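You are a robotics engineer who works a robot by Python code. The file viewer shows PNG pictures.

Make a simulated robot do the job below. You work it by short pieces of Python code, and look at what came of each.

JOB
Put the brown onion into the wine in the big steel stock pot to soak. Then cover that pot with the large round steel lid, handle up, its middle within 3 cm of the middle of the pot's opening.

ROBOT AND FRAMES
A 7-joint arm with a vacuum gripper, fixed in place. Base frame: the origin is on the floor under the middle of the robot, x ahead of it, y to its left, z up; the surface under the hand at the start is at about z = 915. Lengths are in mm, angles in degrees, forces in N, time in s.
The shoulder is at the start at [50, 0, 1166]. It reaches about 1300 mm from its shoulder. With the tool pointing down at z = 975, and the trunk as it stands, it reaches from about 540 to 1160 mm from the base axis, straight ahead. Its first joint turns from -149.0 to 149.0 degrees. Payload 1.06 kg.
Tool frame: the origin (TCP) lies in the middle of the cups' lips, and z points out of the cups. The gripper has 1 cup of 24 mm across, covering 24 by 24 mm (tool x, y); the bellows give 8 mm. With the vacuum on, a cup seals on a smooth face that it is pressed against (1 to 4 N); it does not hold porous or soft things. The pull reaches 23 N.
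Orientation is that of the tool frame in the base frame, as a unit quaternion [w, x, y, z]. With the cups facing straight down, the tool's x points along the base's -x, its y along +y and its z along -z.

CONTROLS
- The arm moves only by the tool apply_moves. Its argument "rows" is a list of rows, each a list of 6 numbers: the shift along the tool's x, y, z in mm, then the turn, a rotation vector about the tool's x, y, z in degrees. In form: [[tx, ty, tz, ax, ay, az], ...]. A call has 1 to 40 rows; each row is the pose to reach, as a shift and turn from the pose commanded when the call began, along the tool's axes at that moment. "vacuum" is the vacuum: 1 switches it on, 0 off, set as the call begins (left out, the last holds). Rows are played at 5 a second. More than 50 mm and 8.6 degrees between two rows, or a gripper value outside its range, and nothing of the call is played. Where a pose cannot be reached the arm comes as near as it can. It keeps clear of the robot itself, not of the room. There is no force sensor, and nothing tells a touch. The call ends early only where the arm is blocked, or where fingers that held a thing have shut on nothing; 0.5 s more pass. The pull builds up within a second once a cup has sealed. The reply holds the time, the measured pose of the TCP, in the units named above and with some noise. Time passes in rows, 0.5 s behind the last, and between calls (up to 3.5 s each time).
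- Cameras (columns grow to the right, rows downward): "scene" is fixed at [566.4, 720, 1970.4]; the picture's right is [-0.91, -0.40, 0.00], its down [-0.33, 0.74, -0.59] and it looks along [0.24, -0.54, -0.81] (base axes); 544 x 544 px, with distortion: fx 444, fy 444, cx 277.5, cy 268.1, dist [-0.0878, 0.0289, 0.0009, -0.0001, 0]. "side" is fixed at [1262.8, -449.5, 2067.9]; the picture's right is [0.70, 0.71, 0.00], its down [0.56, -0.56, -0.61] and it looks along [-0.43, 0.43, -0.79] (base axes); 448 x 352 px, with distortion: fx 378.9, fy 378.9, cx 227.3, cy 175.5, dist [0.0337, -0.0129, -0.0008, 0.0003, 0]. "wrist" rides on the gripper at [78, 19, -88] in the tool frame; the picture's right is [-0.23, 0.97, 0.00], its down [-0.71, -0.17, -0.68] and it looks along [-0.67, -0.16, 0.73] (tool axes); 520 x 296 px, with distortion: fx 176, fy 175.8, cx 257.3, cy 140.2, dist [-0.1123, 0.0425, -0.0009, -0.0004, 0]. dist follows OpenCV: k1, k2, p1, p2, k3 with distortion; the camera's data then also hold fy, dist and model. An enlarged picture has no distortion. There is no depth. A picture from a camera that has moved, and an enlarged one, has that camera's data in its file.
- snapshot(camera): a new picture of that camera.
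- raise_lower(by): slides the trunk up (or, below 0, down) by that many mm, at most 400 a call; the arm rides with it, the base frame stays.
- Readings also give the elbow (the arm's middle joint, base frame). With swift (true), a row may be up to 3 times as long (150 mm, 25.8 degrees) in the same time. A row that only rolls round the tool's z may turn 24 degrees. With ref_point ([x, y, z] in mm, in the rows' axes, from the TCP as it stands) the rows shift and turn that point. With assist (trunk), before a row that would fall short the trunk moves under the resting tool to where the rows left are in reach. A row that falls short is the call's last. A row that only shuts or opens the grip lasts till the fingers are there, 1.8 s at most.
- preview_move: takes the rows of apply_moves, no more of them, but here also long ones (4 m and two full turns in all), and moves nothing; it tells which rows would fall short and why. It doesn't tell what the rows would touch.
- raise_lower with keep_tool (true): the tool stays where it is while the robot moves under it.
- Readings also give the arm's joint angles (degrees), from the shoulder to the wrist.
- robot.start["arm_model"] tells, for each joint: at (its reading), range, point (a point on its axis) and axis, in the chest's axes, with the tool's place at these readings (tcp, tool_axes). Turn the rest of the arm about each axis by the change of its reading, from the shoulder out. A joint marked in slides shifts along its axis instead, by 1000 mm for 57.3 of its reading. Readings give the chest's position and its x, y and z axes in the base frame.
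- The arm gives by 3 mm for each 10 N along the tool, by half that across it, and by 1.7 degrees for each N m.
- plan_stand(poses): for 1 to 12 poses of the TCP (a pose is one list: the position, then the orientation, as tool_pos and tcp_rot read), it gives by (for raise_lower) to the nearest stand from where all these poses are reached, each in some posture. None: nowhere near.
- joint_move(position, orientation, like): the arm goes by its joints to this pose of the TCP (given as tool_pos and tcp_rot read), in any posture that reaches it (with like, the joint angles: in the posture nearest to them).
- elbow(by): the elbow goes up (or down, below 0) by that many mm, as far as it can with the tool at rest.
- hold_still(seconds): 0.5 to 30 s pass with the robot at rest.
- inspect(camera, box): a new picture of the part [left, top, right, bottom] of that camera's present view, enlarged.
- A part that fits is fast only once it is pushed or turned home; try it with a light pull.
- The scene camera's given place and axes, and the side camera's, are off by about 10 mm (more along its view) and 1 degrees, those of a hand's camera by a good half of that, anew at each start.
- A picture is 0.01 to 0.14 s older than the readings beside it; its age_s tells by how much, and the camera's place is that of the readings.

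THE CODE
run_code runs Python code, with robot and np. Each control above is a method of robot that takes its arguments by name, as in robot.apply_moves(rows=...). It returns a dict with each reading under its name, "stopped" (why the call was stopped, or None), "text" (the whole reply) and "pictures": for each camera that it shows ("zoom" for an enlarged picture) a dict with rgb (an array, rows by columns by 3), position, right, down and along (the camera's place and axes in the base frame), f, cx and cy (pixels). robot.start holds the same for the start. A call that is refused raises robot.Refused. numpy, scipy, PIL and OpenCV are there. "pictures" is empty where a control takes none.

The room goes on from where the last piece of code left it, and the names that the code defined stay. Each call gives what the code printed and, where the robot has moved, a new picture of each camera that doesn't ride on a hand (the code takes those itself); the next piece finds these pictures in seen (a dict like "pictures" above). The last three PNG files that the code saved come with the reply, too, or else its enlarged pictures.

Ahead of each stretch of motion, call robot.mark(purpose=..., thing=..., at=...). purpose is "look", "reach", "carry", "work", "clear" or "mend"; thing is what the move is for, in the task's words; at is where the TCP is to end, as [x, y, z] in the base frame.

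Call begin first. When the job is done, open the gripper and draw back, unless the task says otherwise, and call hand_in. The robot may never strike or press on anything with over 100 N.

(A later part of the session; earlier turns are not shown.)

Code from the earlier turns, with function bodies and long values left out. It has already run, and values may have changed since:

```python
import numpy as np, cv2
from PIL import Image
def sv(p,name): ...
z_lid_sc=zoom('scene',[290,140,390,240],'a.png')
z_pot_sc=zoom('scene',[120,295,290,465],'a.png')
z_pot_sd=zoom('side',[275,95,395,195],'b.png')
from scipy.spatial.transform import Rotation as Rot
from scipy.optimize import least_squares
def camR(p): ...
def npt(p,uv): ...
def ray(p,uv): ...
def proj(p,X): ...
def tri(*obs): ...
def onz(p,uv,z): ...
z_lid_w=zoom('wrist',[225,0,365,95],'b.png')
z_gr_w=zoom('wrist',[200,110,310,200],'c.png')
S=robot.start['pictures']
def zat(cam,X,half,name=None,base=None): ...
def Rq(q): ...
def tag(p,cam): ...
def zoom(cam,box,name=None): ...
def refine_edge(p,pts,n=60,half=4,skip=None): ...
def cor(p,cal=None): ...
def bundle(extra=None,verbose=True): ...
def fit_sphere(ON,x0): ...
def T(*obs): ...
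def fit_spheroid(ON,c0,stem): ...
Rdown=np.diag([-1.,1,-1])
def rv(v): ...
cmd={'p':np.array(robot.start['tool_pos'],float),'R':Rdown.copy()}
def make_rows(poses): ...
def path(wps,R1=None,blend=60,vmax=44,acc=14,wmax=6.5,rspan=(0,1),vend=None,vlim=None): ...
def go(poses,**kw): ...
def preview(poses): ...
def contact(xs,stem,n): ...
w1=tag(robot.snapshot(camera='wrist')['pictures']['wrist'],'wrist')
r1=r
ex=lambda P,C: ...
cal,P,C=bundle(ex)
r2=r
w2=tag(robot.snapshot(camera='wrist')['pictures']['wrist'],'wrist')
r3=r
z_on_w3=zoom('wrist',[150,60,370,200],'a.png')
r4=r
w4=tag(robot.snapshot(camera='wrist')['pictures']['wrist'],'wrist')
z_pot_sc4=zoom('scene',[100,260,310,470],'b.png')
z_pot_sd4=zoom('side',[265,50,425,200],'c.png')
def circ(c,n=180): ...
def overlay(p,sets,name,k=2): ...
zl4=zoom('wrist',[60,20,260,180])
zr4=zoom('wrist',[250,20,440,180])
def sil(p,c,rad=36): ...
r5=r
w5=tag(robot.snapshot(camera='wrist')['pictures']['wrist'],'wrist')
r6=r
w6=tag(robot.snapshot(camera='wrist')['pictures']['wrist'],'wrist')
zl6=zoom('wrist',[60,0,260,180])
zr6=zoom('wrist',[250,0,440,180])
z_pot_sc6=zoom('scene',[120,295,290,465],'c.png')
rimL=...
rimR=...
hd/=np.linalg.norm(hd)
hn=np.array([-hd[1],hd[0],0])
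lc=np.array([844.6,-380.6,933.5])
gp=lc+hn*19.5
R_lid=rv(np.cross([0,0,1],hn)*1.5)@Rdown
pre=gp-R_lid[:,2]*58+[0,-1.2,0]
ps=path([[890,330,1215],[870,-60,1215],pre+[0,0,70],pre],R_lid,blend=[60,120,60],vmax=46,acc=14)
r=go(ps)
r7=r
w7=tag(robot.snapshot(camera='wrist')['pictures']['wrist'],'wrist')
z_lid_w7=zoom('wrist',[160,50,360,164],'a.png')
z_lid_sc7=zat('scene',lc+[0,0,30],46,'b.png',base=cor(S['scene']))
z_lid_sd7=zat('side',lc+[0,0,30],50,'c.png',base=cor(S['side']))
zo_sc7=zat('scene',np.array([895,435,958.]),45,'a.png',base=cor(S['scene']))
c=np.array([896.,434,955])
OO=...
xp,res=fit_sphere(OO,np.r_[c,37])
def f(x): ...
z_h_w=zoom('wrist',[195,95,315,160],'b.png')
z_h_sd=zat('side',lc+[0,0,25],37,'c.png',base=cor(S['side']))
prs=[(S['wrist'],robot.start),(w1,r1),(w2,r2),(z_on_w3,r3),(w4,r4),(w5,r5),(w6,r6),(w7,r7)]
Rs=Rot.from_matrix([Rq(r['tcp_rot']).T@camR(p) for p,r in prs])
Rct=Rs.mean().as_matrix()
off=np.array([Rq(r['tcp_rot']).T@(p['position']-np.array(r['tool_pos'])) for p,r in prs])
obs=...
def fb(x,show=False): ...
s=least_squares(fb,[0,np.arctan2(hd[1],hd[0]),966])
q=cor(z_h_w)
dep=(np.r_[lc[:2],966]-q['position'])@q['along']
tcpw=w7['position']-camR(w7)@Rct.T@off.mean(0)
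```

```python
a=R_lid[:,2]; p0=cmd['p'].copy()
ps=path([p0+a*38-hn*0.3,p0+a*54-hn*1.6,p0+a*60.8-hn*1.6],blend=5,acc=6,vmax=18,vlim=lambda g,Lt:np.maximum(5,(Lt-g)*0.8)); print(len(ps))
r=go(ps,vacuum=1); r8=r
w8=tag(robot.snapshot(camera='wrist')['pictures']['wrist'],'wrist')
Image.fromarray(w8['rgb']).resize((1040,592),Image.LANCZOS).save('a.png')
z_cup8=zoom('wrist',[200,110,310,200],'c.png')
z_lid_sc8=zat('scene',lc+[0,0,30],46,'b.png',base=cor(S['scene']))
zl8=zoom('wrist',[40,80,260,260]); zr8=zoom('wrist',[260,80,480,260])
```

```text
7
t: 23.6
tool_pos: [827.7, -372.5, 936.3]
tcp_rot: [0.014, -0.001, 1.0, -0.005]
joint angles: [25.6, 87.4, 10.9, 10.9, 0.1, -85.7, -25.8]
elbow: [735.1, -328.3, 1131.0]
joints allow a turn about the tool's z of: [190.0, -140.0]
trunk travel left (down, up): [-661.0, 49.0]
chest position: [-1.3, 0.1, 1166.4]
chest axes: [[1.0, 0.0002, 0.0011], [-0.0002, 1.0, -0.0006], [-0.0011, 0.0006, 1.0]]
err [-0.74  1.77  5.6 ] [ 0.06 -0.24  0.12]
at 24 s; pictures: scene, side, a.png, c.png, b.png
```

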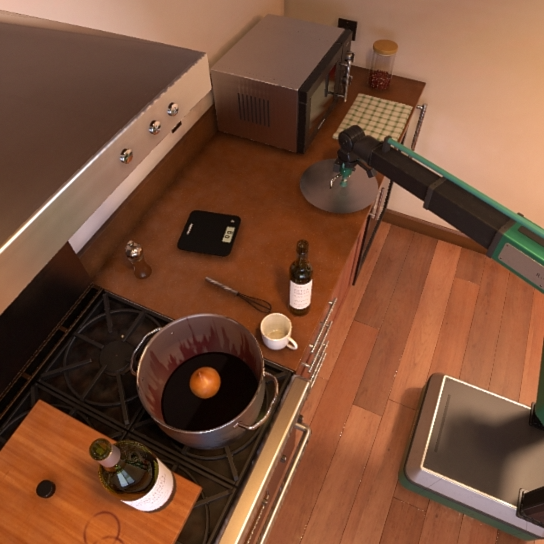

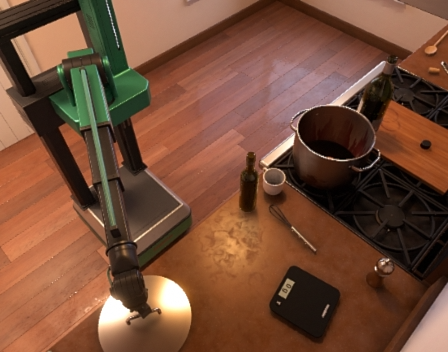

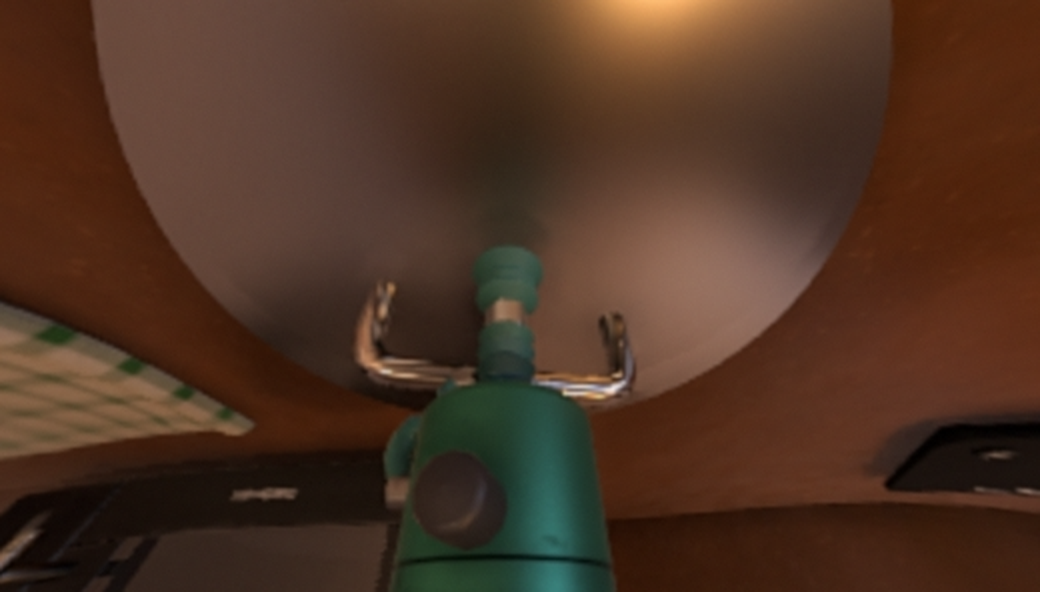

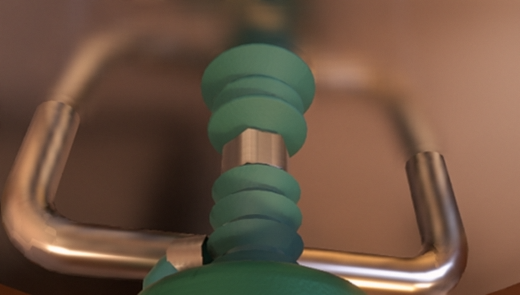

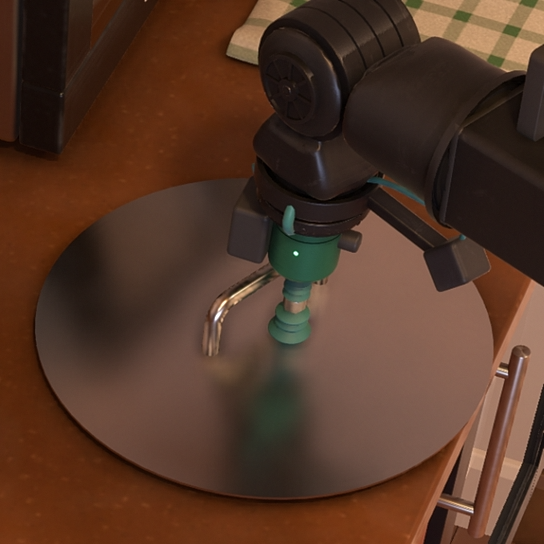

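```python
w8b=tag(robot.snapshot(camera='wrist')['pictures']['wrist'],'wrist')
def tcp_of(wp): return wp['position']-camR(wp)@Rct.T@off.mean(0)
print(tcp_of(w8),tcp_of(w8b),cmd['p'])
z_cup8b=zoom('wrist',[200,110,310,200])
Image.fromarray(np.vstack([z_gr_w['rgb'],z_cup8['rgb'],z_cup8b['rgb']])).save('a.png')
z1=zat('scene',lc+[0,0,30],25,'b.png',base=cor(S['scene']))
z2=zat('side',lc+[0,0,30],30,'c.png',base=cor(S['side']))
print(proj(cor(z1),r8['tool_pos']))
F1=np.array([863.96,-339.63,931.49]);F2=np.array([825.46,-421.74,931.23])
print(proj(cor(z_cup8b),np.array([F1,F2])))
```

```text
[ 827.96 -372.6   935.4 ] [ 827.96 -372.6   935.4 ] [ 828.44 -374.27  930.7 ]
[306.44 370.98]
[[422.69 154.36]
 [ 58.15 104.06]]
at 24 s; pictures: a.png, b.png, c.png
```

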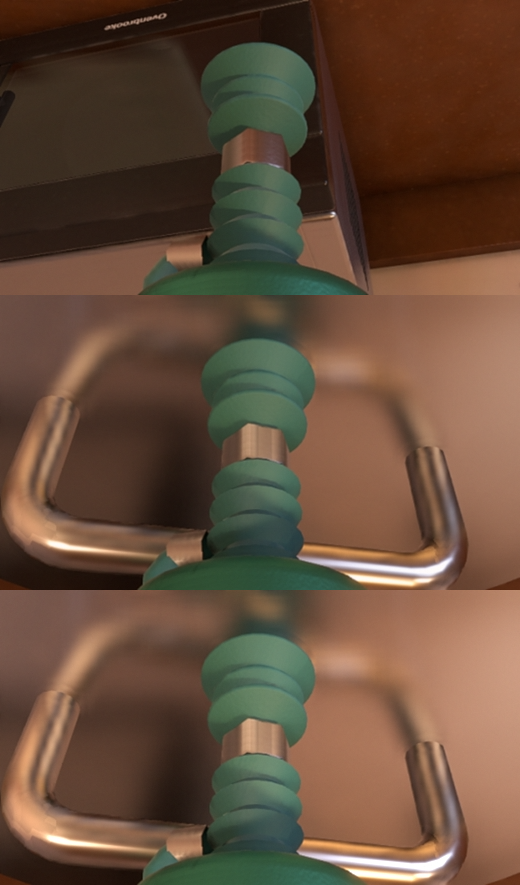

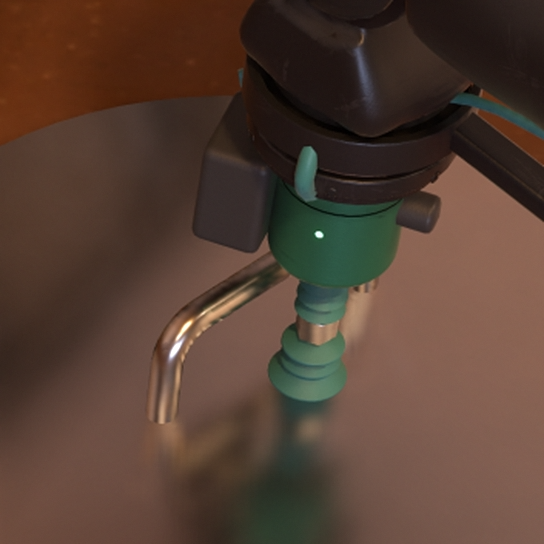

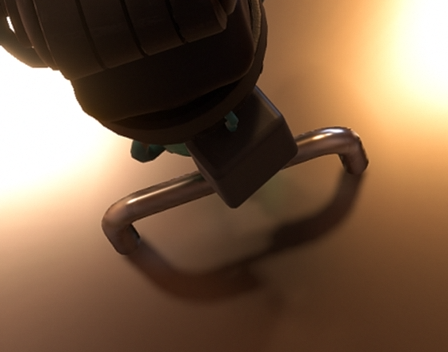

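```python
r=robot.hold_still(seconds=0.5); print(r['text']); r9=r
w9=tag(robot.snapshot(camera='wrist')['pictures']['wrist'],'wrist'); print(tcp_of(w9))
z_cup9=zoom('wrist',[200,110,310,200])
Image.fromarray(np.vstack([z_gr_w['rgb'],z_cup8['rgb'],z_cup9['rgb']])).save('a.png')
z1=zat('scene',lc+[0,0,30],25,'b.png',base=cor(S['scene']))
```

```text
t: 24.1
tool_pos: [828.7, -372.6, 934.7]
tcp_rot: [0.014, -0.001, 1.0, -0.005]
joint angles: [25.6, 87.4, 10.9, 10.9, 0.1, -85.7, -25.8]
elbow: [732.0, -329.7, 1132.2]
trunk travel left (down, up): [-661.0, 49.0]
chest position: [-1.2, 0.1, 1166.2]
chest axes: [[1.0, 0.0, 0.0011], [0.0, 1.0, -0.0005], [-0.0011, 0.0005, 1.0]]
[ 826.82 -372.97  934.16]
at 24 s; pictures: scene, side, a.png, b.png
```

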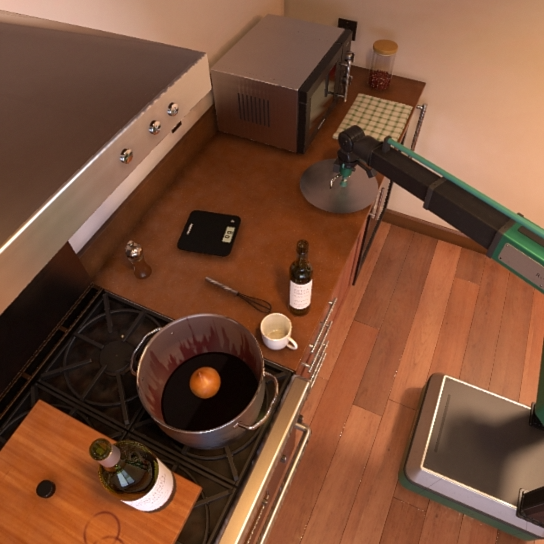

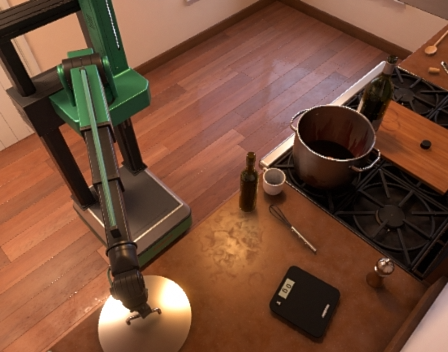

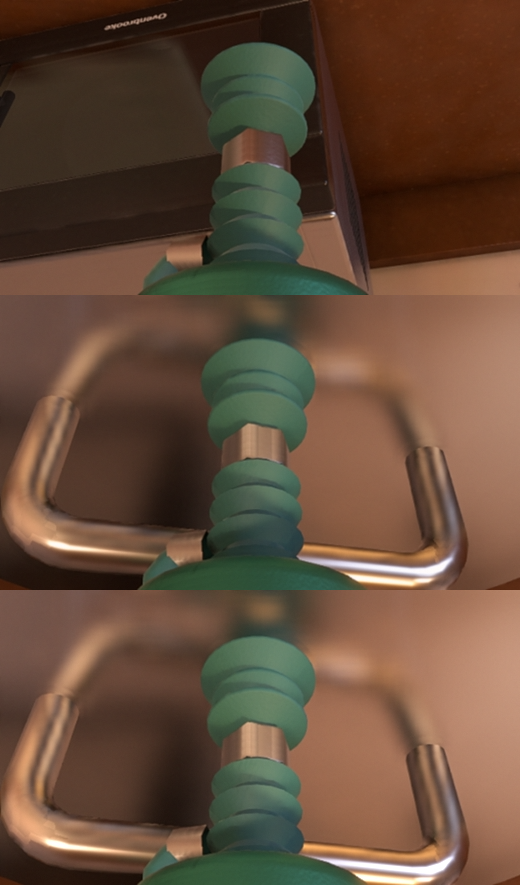

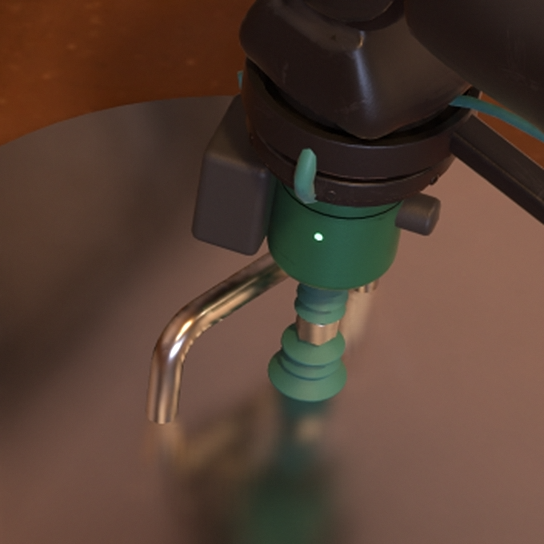

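```python
robot.mark(purpose='carry',thing='large round steel lid',at=[854,463,1128])
ps=path([cmd['p']+[0,0,50]],acc=3.5,vmax=14); print(len(ps))
r=go(ps); r10=r
w10=tag(robot.snapshot(camera='wrist')['pictures']['wrist'],'wrist'); print(tcp_of(w10))
Image.fromarray(w10['rgb']).resize((1040,592),Image.LANCZOS).save('a.png')
z_cup10=zoom('wrist',[200,110,310,200],'c.png')
z_lid_sc10=zat('scene',lc+[0,0,30],46,'b.png',base=cor(S['scene']))
z_lid_sd10=zat('side',lc+[0,0,30],62,base=cor(S['side']))
zl10=zoom('wrist',[40,80,260,260]); zr10=zoom('wrist',[260,80,480,260])
```

```text
8
t: 26.0
tool_pos: [830.3, -373.4, 980.6]
tcp_rot: [0.01, -0.002, 1.0, -0.005]
joint angles: [25.6, 90.5, 10.9, 10.9, 0.1, -89.2, -25.8]
elbow: [735.1, -331.4, 1173.2]
joints allow a turn about the tool's z of: [190.0, -140.0]
trunk travel left (down, up): [-661.0, 49.0]
chest position: [0.9, -0.3, 1165.1]
chest axes: [[1.0, 0.0, -0.0002], [0.0, 1.0, 0.0001], [0.0002, -0.0001, 1.0]]
err [ 1.86  0.87 -0.1 ] [0.06 0.22 0.23]
[ 828.97 -373.42  979.55]
at 26 s; pictures: scene, side, a.png, c.png, b.png
```

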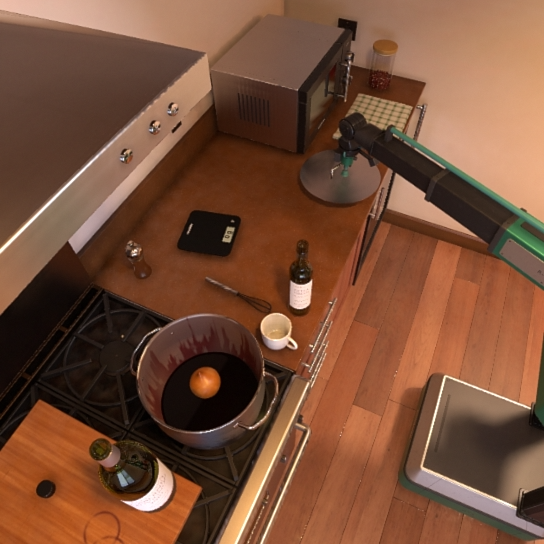

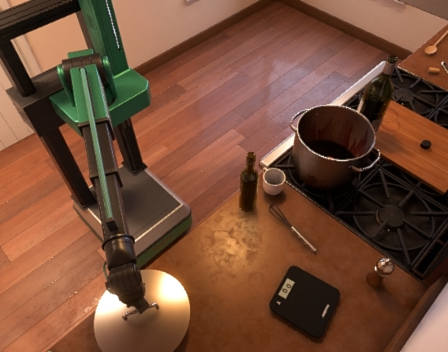

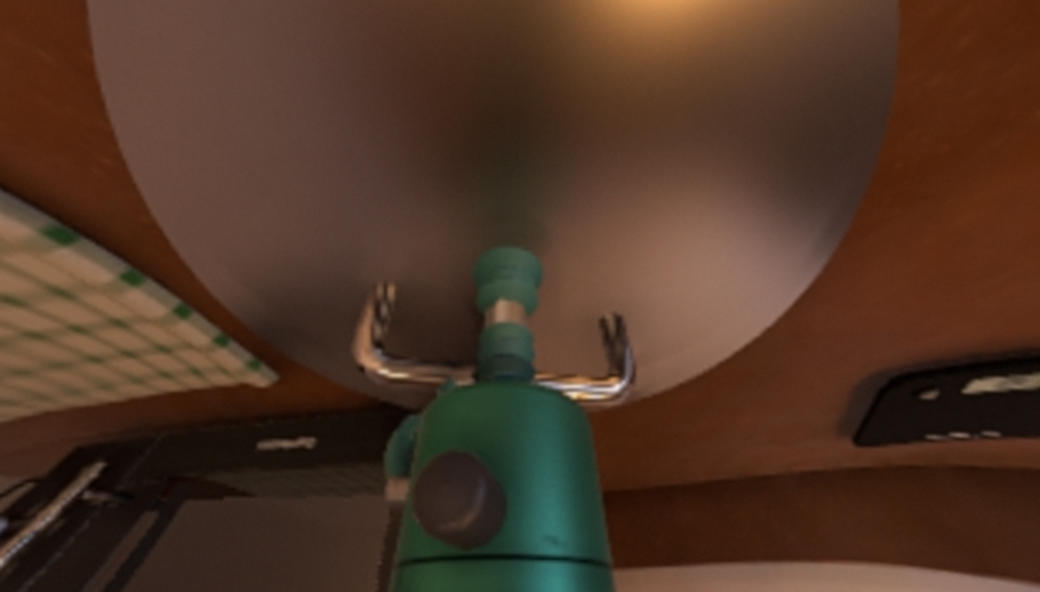

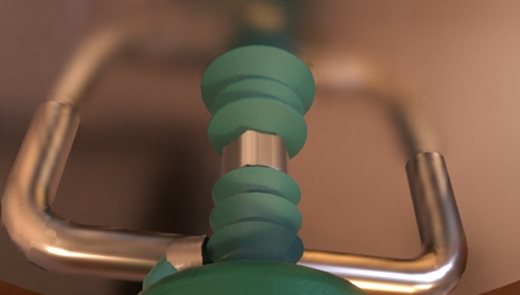

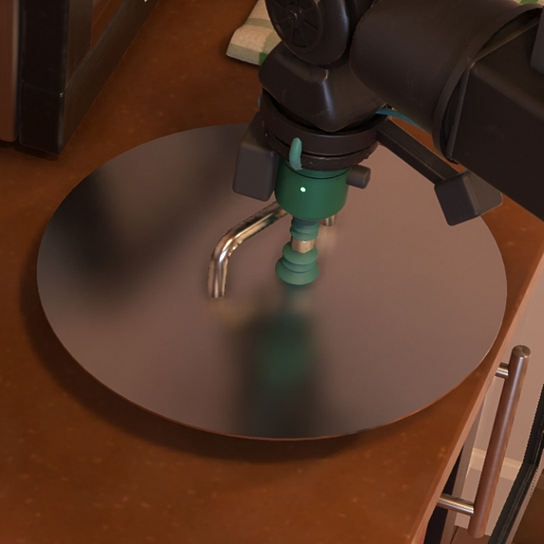

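```python
from scipy.ndimage import map_coordinates
def ring(x,R=134.9,n=120):
    t=np.linspace(0,2*np.pi,n,endpoint=False); M=rv([x[3],x[4],0])
    return x[:3]+(np.c_[np.cos(t),np.sin(t),0*t]*R)@M.T
def edges_near(p,X,half=6,thr=10):
    q=cor(p); ok=(X-q['position'])@q['along']>15; U=proj(q,X); im=p['rgb'].astype(float); H,W=im.shape[:2]; out=[]
    for i in range(len(X)):
        j=(i+1)%len(X)
        if not(ok[i] and ok[j] and ok[i-1]): continue
        u=U[i]
        if not(half+1<u[0]<W-half-2 and half+1<u[1]<H-half-2): continue
        tt=U[j]-U[i-1]; nn=np.array([tt[1],-tt[0]]); nn/=np.linalg.norm(nn)
        s=np.arange(-half,half+.01,.25); Pp=u+s[:,None]*nn
        v=np.array([map_coordinates(im[...,c],[Pp[:,1],Pp[:,0]],order=1) for c in range(3)]).T
        g=np.linalg.norm(v[6:]-v[:-6],axis=1); k=np.argmax(g)
        if g[k]>thr: out.append(Pp[k+3])
    return np.array(out)
def fit_ring(ps,x0,R=134.9,halves=(10,5,3),show=True):
    x=np.array(x0,float)
    for h in halves:
        E=[(p,edges_near(p,ring(x,R),h)) for p in ps]; E=[(p,e) for p,e in E if len(e)]
        def f(x,split=False):
            nrm=rv([x[3],x[4],0])[:,2]; r=[]
            for p,e in E:
                o,d=ray(cor(p),e); Q=o+d*(((x[:3]-o)@nrm)/(d@nrm))[:,None]; r.append(np.linalg.norm(Q-x[:3],axis=1)-R)
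            return r if split else np.concatenate(r)
        x=least_squares(f,x,loss='cauchy',f_scale=0.8).x
    if show: print(x,[(p['cam'],len(r),np.median(r).round(2),np.median(abs(r)).round(2)) for (p,e),r in zip(E,f(x,True))])
    return x
print('on counter'); xa=fit_ring([z_lid_sc7,z_lid_sd7],[844.6,-380.7,921,0,0]); xaw=fit_ring([zl8,zr8],xa); 
print('lifted'); xb=fit_ring([z_lid_sc10,z_lid_sd10],xa+[1,0,45,0,1]); xbw=fit_ring([zl10,zr10],xb); xball=fit_ring([z_lid_sc10,z_lid_sd10,zl10,zr10],xb)
print(xaw[:3]-tcp_of(w8),xbw[:3]-tcp_of(w10), xb[:3]-cmd['p'])
print('pot rim'); r0=np.r_[C['rim'][:3],0,0]
for pp in ([z_pot_sc,z_pot_sd],[z_pot_sc4,z_pot_sd4],[zl4,zr4],[zl6,zr6]): fit_ring(pp,r0,133.3,halves=(5,3))
```

```text
on counter
[ 844.51 -380.33  921.36    0.02   -0.24] [('scene', 111, np.float64(0.01), np.float64(0.22)), ('side', 71, np.float64(-0.17), np.float64(0.31))]
[ 846.62 -381.05  921.51    0.01    0.33] [('wrist', 34, np.float64(0.05), np.float64(0.11)), ('wrist', 31, np.float64(-0.01), np.float64(0.06))]
lifted
[ 845.32 -380.62  965.68    0.6     0.9 ] [('scene', 111, np.float64(-0.15), np.float64(0.33)), ('side', 78, np.float64(-0.24), np.float64(0.42))]
[ 847.64 -381.34  965.59    0.45    1.51] [('wrist', 34, np.float64(-0.05), np.float64(0.08)), ('wrist', 33, np.float64(-0.06), np.float64(0.08))]
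[ 845.35 -380.76  965.65    0.39    1.05] [('scene', 112, np.float64(-0.22), np.float64(0.4)), ('side', 78, np.float64(-0.3), np.float64(0.41)), ('wrist', 33, np.float64(0.03), np.float64(0.23)), ('wrist', 33, np.float64(-0.03), np.float64(0.28))]
[ 18.67  -8.45 -13.89] [ 18.67  -7.92 -13.97] [ 16.88  -6.35 -15.02]
pot rim
[ 870.59  459.58 1116.25   -1.46   -0.43] [('scene', 113, np.float64(-0.67), np.float64(0.8)), ('side', 120, np.float64(-0.62), np.float64(0.96))]
[ 871.59  457.93 1117.81   -1.93    0.1 ] [('scene', 105, np.float64(-0.37), np.float64(0.52)), ('side', 115, np.float64(-1.19), np.float64(1.62))]
[ 875.6   459.61 1115.58   -1.77    1.72] [('wrist', 40, np.float64(-0.04), np.float64(0.46)), ('wrist', 41, np.float64(-0.04), np.float64(0.47))]
[ 825.47  468.88 1105.29   -7.74  -25.39] [('wrist', 47, np.float64(-0.08), np.float64(0.28)), ('wrist', 51, np.float64(0.06), np.float64(0.32))]
at 26 s; pictures: none, as the robot has not moved
```

```python
rc=np.array(C['rim'][:3]); tiles=[]; RZ=[]
for cam in ('scene','side'):
    q=cor(S[cam]); d=rc-q['position']; a0=np.arctan2(d[1],d[0]); row=[]
    for k in range(4):
        a=a0+k*np.pi/2; X=rc+133*np.array([np.cos(a),np.sin(a),0])
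        p=zat(cam,X,30,base=q); RZ.append(p)
        overlay(p,[(circ([rc[0],rc[1],rc[2],133.1],360),(0,255,0))],'t.png',k=2)
        im=np.array(Image.open('t.png')); u,v=(proj(cor(p),X)*2).astype(int); row.append(im[v-130:v+130,u-130:u+130]); print(cam,k,'px/mm',2*p['f']/((X-q['position'])@q['along']), np.cos(a).round(2),np.sin(a).round(2))
    tiles.append(np.hstack(row))
import os; os.remove('t.png')
Image.fromarray(np.vstack(tiles)).save('a.png')
```

```text
scene 0 px/mm 7.971455102699106 0.76 -0.65
scene 1 px/mm 8.647311291345769 0.65 0.76
scene 2 px/mm 9.113157194727728 -0.76 0.65
scene 3 px/mm 8.374254353989473 -0.65 -0.76
side 0 px/mm 4.121258345439717 -0.39 0.92
side 1 px/mm 4.245434207575789 -0.92 -0.39
side 2 px/mm 4.620869155594959 0.39 -0.92
side 3 px/mm 4.460761973233951 0.92 0.39
at 26 s; pictures: a.png
```

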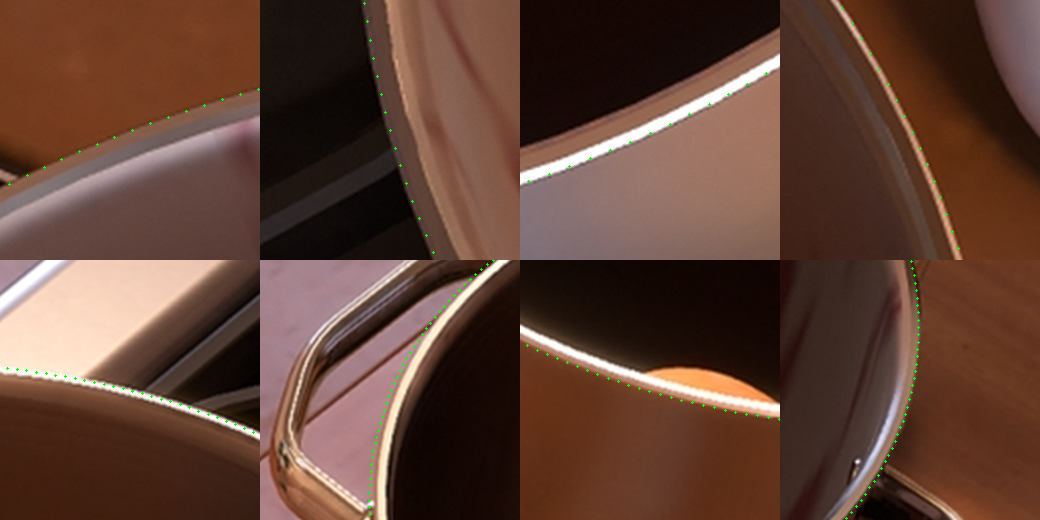

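```python
R_pl=rv([-0.5,-1.15,0])@R_lid
p0=cmd['p'].copy(); ab=np.array([853.3,462.7,1158])
ps=path([[835,-270,1258],[853.3,462.7,1258],ab],R_pl,blend=[190,150],vmax=38,acc=6,rspan=(0,.6))
for p,R in ps: print(p.round(0),end=' ')
preview(ps)
r=go(ps); r11=r
w11=tag(robot.snapshot(camera='wrist')['pictures']['wrist'],'wrist'); print(tcp_of(w11))
z_pot_sc11=zoom('scene',[115,290,290,465],'a.png'); z_pot_sd11=zoom('side',[278,85,398,185],'b.png')
zl11=zoom('wrist',[40,80,260,260]); zr11=zoom('wrist',[260,80,480,260])
x0=np.r_[cmd['p']+[17.2,-6.3,-15],0,0]
xc=fit_ring([z_pot_sc11,z_pot_sd11],x0,halves=(5,3,2)); xcw=fit_ring([zl11,zr11],x0)
```

```text
[ 829. -373.  984.] [ 829. -370.  993.] [ 829. -364. 1007.] [ 830. -357. 1027.] [ 830. -347. 1052.] [ 831. -336. 1083.] [ 832. -321. 1117.] [ 833. -302. 1149.] [ 834. -279. 1179.] [ 835. -252. 1204.] [ 836. -221. 1225.] [ 837. -187. 1241.] [ 838. -151. 1251.] [ 839. -114. 1256.] [ 840.  -77. 1258.] [ 841.  -39. 1258.] [ 842.   -2. 1258.] [ 843.   36. 1258.] [ 844.   73. 1258.] [ 845.  110. 1258.] [ 845.  148. 1258.] [ 846.  185. 1258.] [ 847.  223. 1258.] [ 848.  260. 1258.] [ 849.  297. 1258.] [ 850.  335. 1257.] [ 851.  372. 1253.] [ 852.  408. 1243.] [ 853.  436. 1227.] [ 853.  453. 1206.] [ 853.  460. 1186.] [ 853.  462. 1171.] [ 853.  463. 1162.] [ 853.  463. 1158.] 34 every row is in reach
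t: 33.1
tool_pos: [851.7, 464.0, 1156.4]
tcp_rot: [0.019, 0.0, 1.0, -0.008]
joint angles: [-30.4, 101.3, 13.2, 13.2, -2.1, -99.8, 30.0]
elbow: [759.4, 417.6, 1330.1]
joints allow a turn about the tool's z of: [140.0, -200.0]
trunk travel left (down, up): [-661.0, 49.0]
chest position: [1.0, -0.0, 1165.1]
chest axes: [[1.0, 0.0, -0.0002], [0.0, 1.0, -0.0002], [0.0002, 0.0002, 1.0]]
err [-1.6  1.3 -1.6] [0.22 0.33 0.  ]
[ 853.35  464.42 1156.79]
[ 870.79  458.89 1141.21   -0.08    0.12] [('scene', 94, np.float64(-0.25), np.float64(0.33)), ('side', 113, np.float64(-0.19), np.float64(0.3))]
[ 870.84  456.62 1141.38   -0.17    0.25] [('wrist', 35, np.float64(0.0), np.float64(0.04)), ('wrist', 34, np.float64(-0.07), np.float64(0.1))]
at 33 s; pictures: scene, side, a.png, b.png
```

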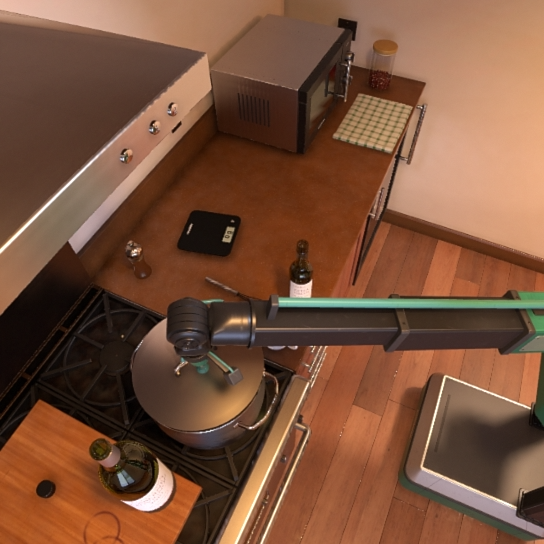

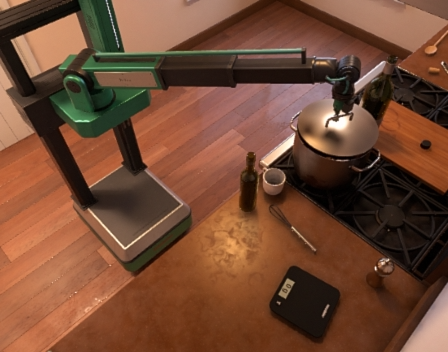

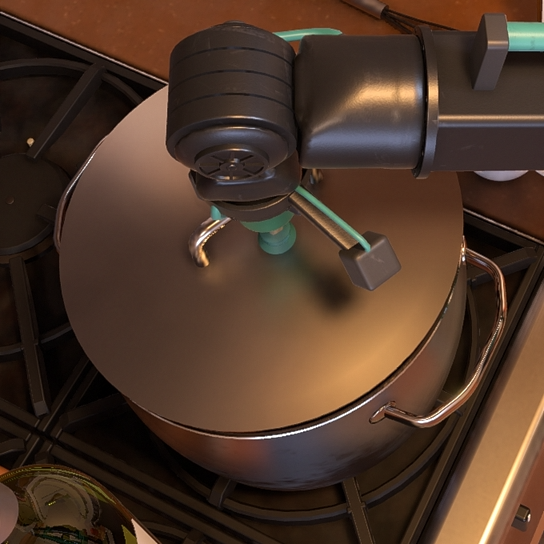

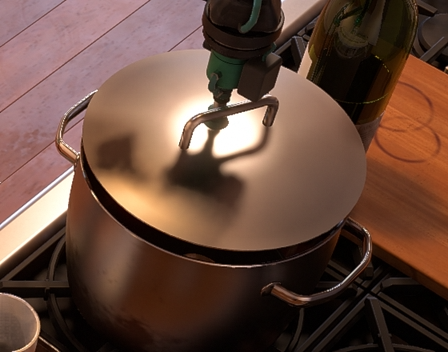

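```python
ps=path([cmd['p']+[0.1,-1.1,-23.5]],acc=3.5,vmax=8); print(len(ps))
r=go(ps); r12=r
z_pot_sc12=zoom('scene',[115,290,290,465],'a.png'); z_pot_sd12=zoom('side',[278,85,398,185],'b.png')
zl12=zoom('wrist',[40,80,260,260]); zr12=zoom('wrist',[260,80,480,260])
x0=np.r_[870.9,457.8,r['tool_pos'][2]-15.2,0,0]
xd=fit_ring([z_pot_sc12,z_pot_sd12],x0,halves=(4,3,2)); xdw=fit_ring([zl12,zr12],x0)
```

```text
6
t: 34.7
tool_pos: [852.6, 463.4, 1132.9]
tcp_rot: [0.019, 0.0, 1.0, -0.008]
joint angles: [-30.4, 99.9, 13.1, 13.1, -2.0, -98.5, 30.0]
elbow: [759.0, 417.2, 1310.8]
joints allow a turn about the tool's z of: [140.0, -200.0]
trunk travel left (down, up): [-661.0, 49.0]
chest position: [1.0, 0.1, 1165.1]
chest axes: [[1.0, 0.0, -0.0003], [0.0, 1.0, -0.0002], [0.0003, 0.0002, 1.0]]
err [-0.8  1.8 -1.6] [0.22 0.33 0.  ]
[ 871.02  457.52 1118.39   -0.18    0.31] [('scene', 97, np.float64(-0.17), np.float64(0.18)), ('side', 114, np.float64(-0.22), np.float64(0.28))]
[ 870.52  454.42 1117.69   -0.09    0.17] [('wrist', 35, np.float64(0.07), np.float64(0.12)), ('wrist', 33, np.float64(-0.01), np.float64(0.16))]
at 35 s; pictures: scene, side, a.png, b.png
```

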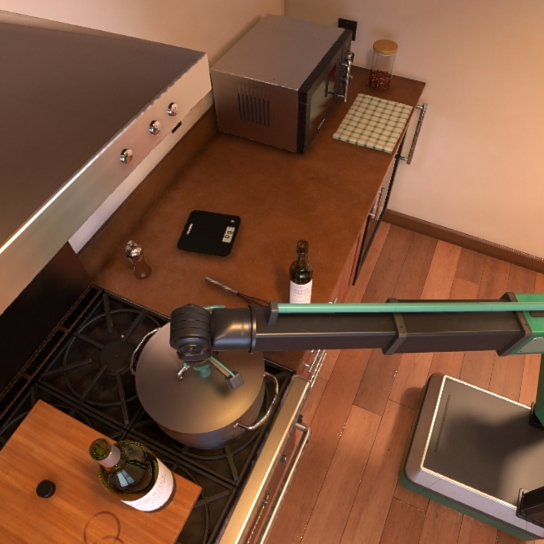

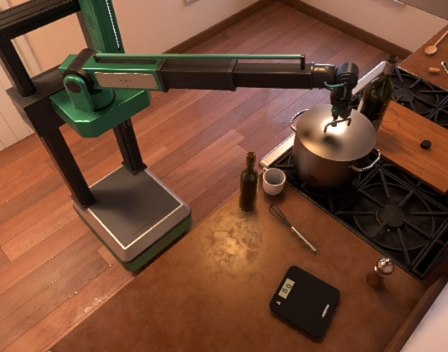

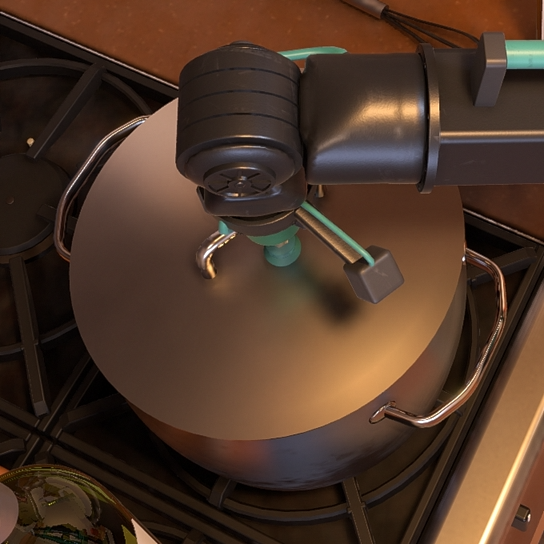

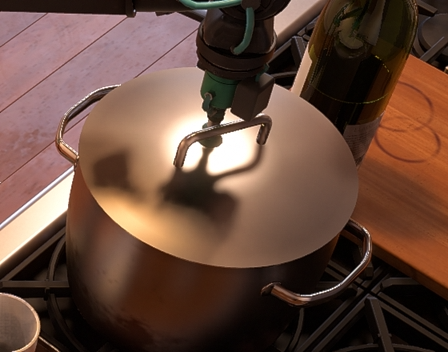

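```python
p0=cmd['p'].copy()
r=go([(p0+[0,0,-1.8],R_pl),(p0+[0,0,-3.2],R_pl)]); r13=r
z_pot_sc13=zoom('scene',[115,290,290,465],'a.png'); z_pot_sd13=zoom('side',[278,85,398,185],'b.png')
xe=fit_ring([z_pot_sc13,z_pot_sd13],xd-[0,0,1.5,0,0],halves=(4,3,2))
```

```text
t: 35.3
tool_pos: [851.7, 462.8, 1132.9]
tcp_rot: [0.019, 0.0, 1.0, -0.008]
joint angles: [-30.4, 99.8, 13.1, 13.1, -2.1, -98.3, 30.0]
elbow: [759.4, 416.6, 1310.5]
joints allow a turn about the tool's z of: [140.0, -200.0]
trunk travel left (down, up): [-661.0, 49.0]
chest position: [0.5, -0.2, 1165.2]
chest axes: [[1.0, 0.0, 0.0002], [0.0, 1.0, 0.0], [-0.0002, 0.0, 1.0]]
err [-1.7  1.2  1.6] [0.22 0.33 0.  ]
[ 871.1   457.7  1117.77   -0.22    0.09] [('scene', 97, np.float64(-0.16), np.float64(0.16)), ('side', 115, np.float64(-0.23), np.float64(0.3))]
at 35 s; pictures: scene, side, a.png, b.png
```

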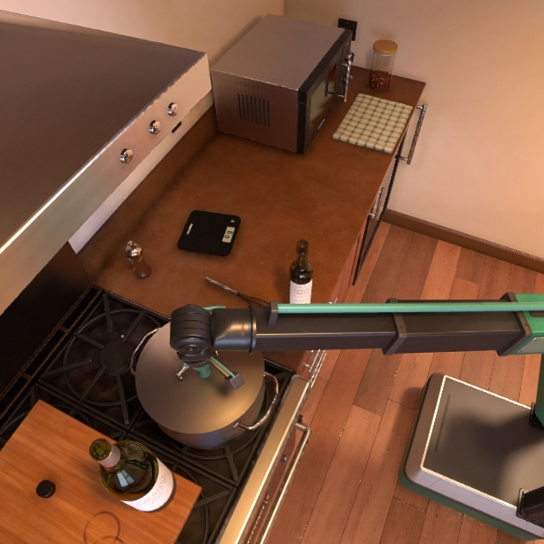

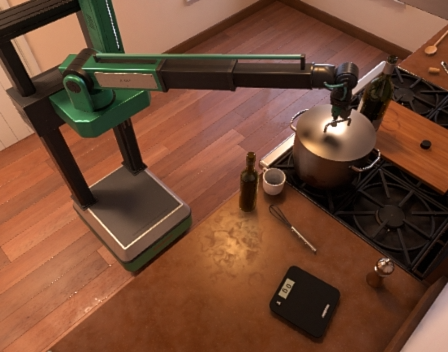

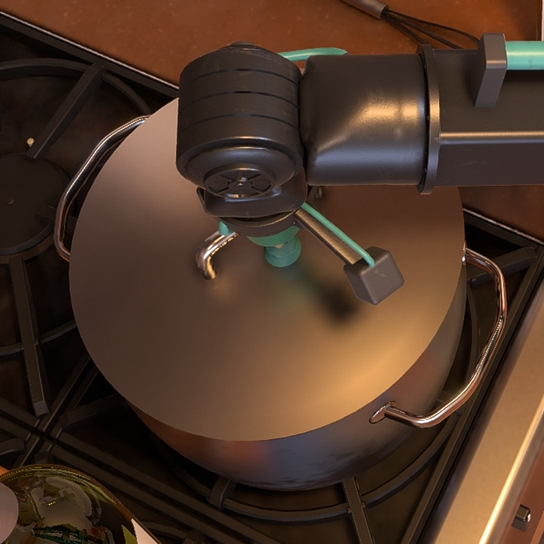

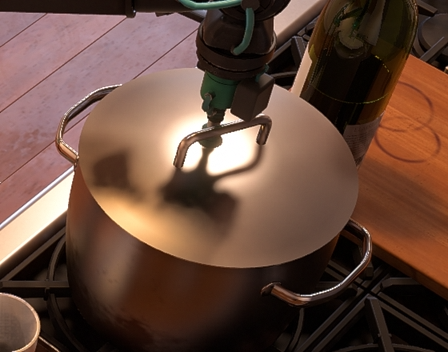

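```python
p0=cmd['p'].copy(); end=np.array([765,470,1262.])
robot.mark(purpose='clear',thing='large round steel lid',at=[float(v) for v in end])
cmd['p']=p0+[0,0,3]; tail=path([p0+[0,0,50]+hn*14,end],Rdown,blend=30,acc=10,vmax=36,rspan=(.3,1)); cmd['p']=p0
ps=[(p0+[0,0,dz],R_pl) for dz in (1,2,3)]+tail
preview(ps)
r=go(ps,vacuum=0)
z_pot_sc14=zoom('scene',[115,290,290,465],'a.png'); z_pot_sd14=zoom('side',[278,85,398,185],'b.png')
xf=fit_ring([z_pot_sc14,z_pot_sd14],xe,halves=(4,3,2)); print('offset from the opening',xf[:2]-C['rim'][:2])
now={c:robot.snapshot(camera=c)['pictures'][c]['rgb'] for c in ('scene','side')}
d=[np.clip(np.abs(now[c].astype(int)-S[c]['rgb'].astype(int))*3,0,255).astype(np.uint8) for c in ('scene','side')]
Image.fromarray(np.hstack([d[0],np.pad(d[1],((0,192),(0,0),(0,0)))])).save('c.png')
```

```text
11 every row is in reach
t: 38.3
tool_pos: [765.8, 470.8, 1260.8]
tcp_rot: [0.001, -0.001, 1.0, -0.001]
joint angles: [-33.4, 108.5, 12.1, 12.1, -0.2, -108.5, 33.3]
elbow: [687.7, 416.6, 1419.5]
joints allow a turn about the tool's z of: [130.0, -200.0]
trunk travel left (down, up): [-661.0, 49.0]
chest position: [0.8, -0.0, 1165.1]
chest axes: [[1.0, 0.0, 0.0], [0.0, 1.0, -0.0002], [0.0, 0.0002, 1.0]]
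err [ 0.8  0.8 -1.2] [-0.11 -0.11  0.11]
[ 871.16  457.85 1117.58   -0.25    0.03] [('scene', 103, np.float64(-0.21), np.float64(0.22)), ('side', 117, np.float64(-0.26), np.float64(0.29))]
offset from the opening [ 0.45 -0.02]
at 38 s; pictures: scene, side, a.png, b.png, c.png
```

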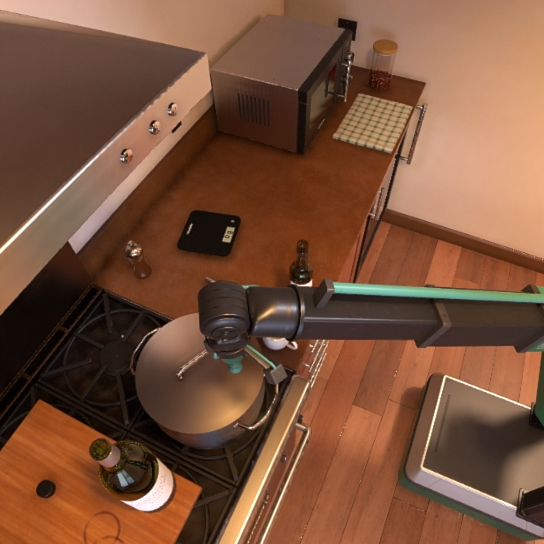

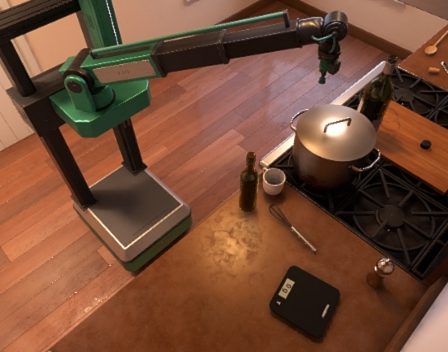

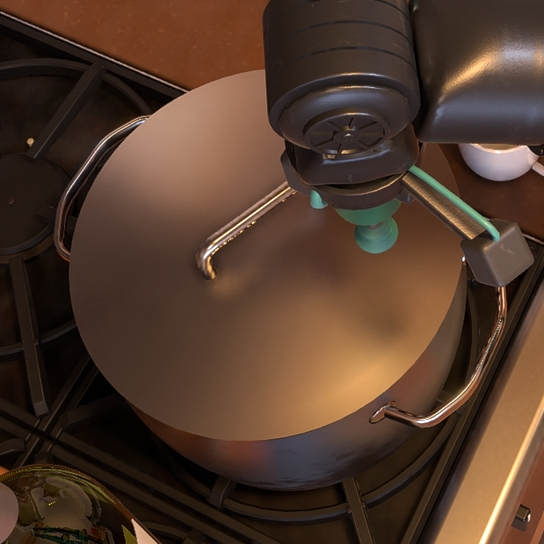

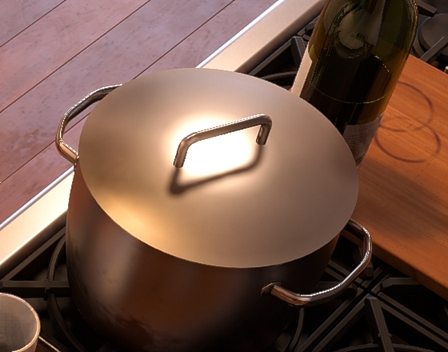

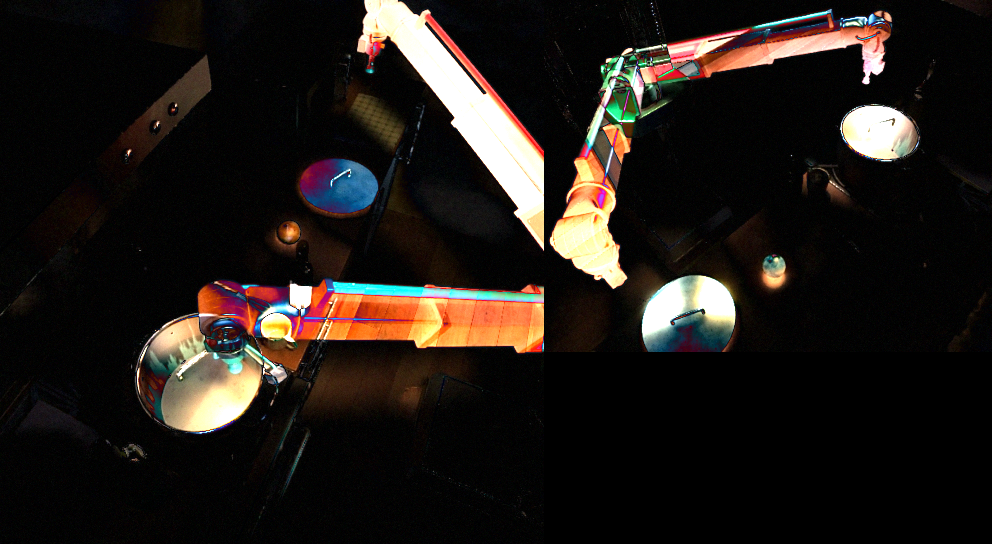

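Request:
hand_in()

```text
Handed in.
```

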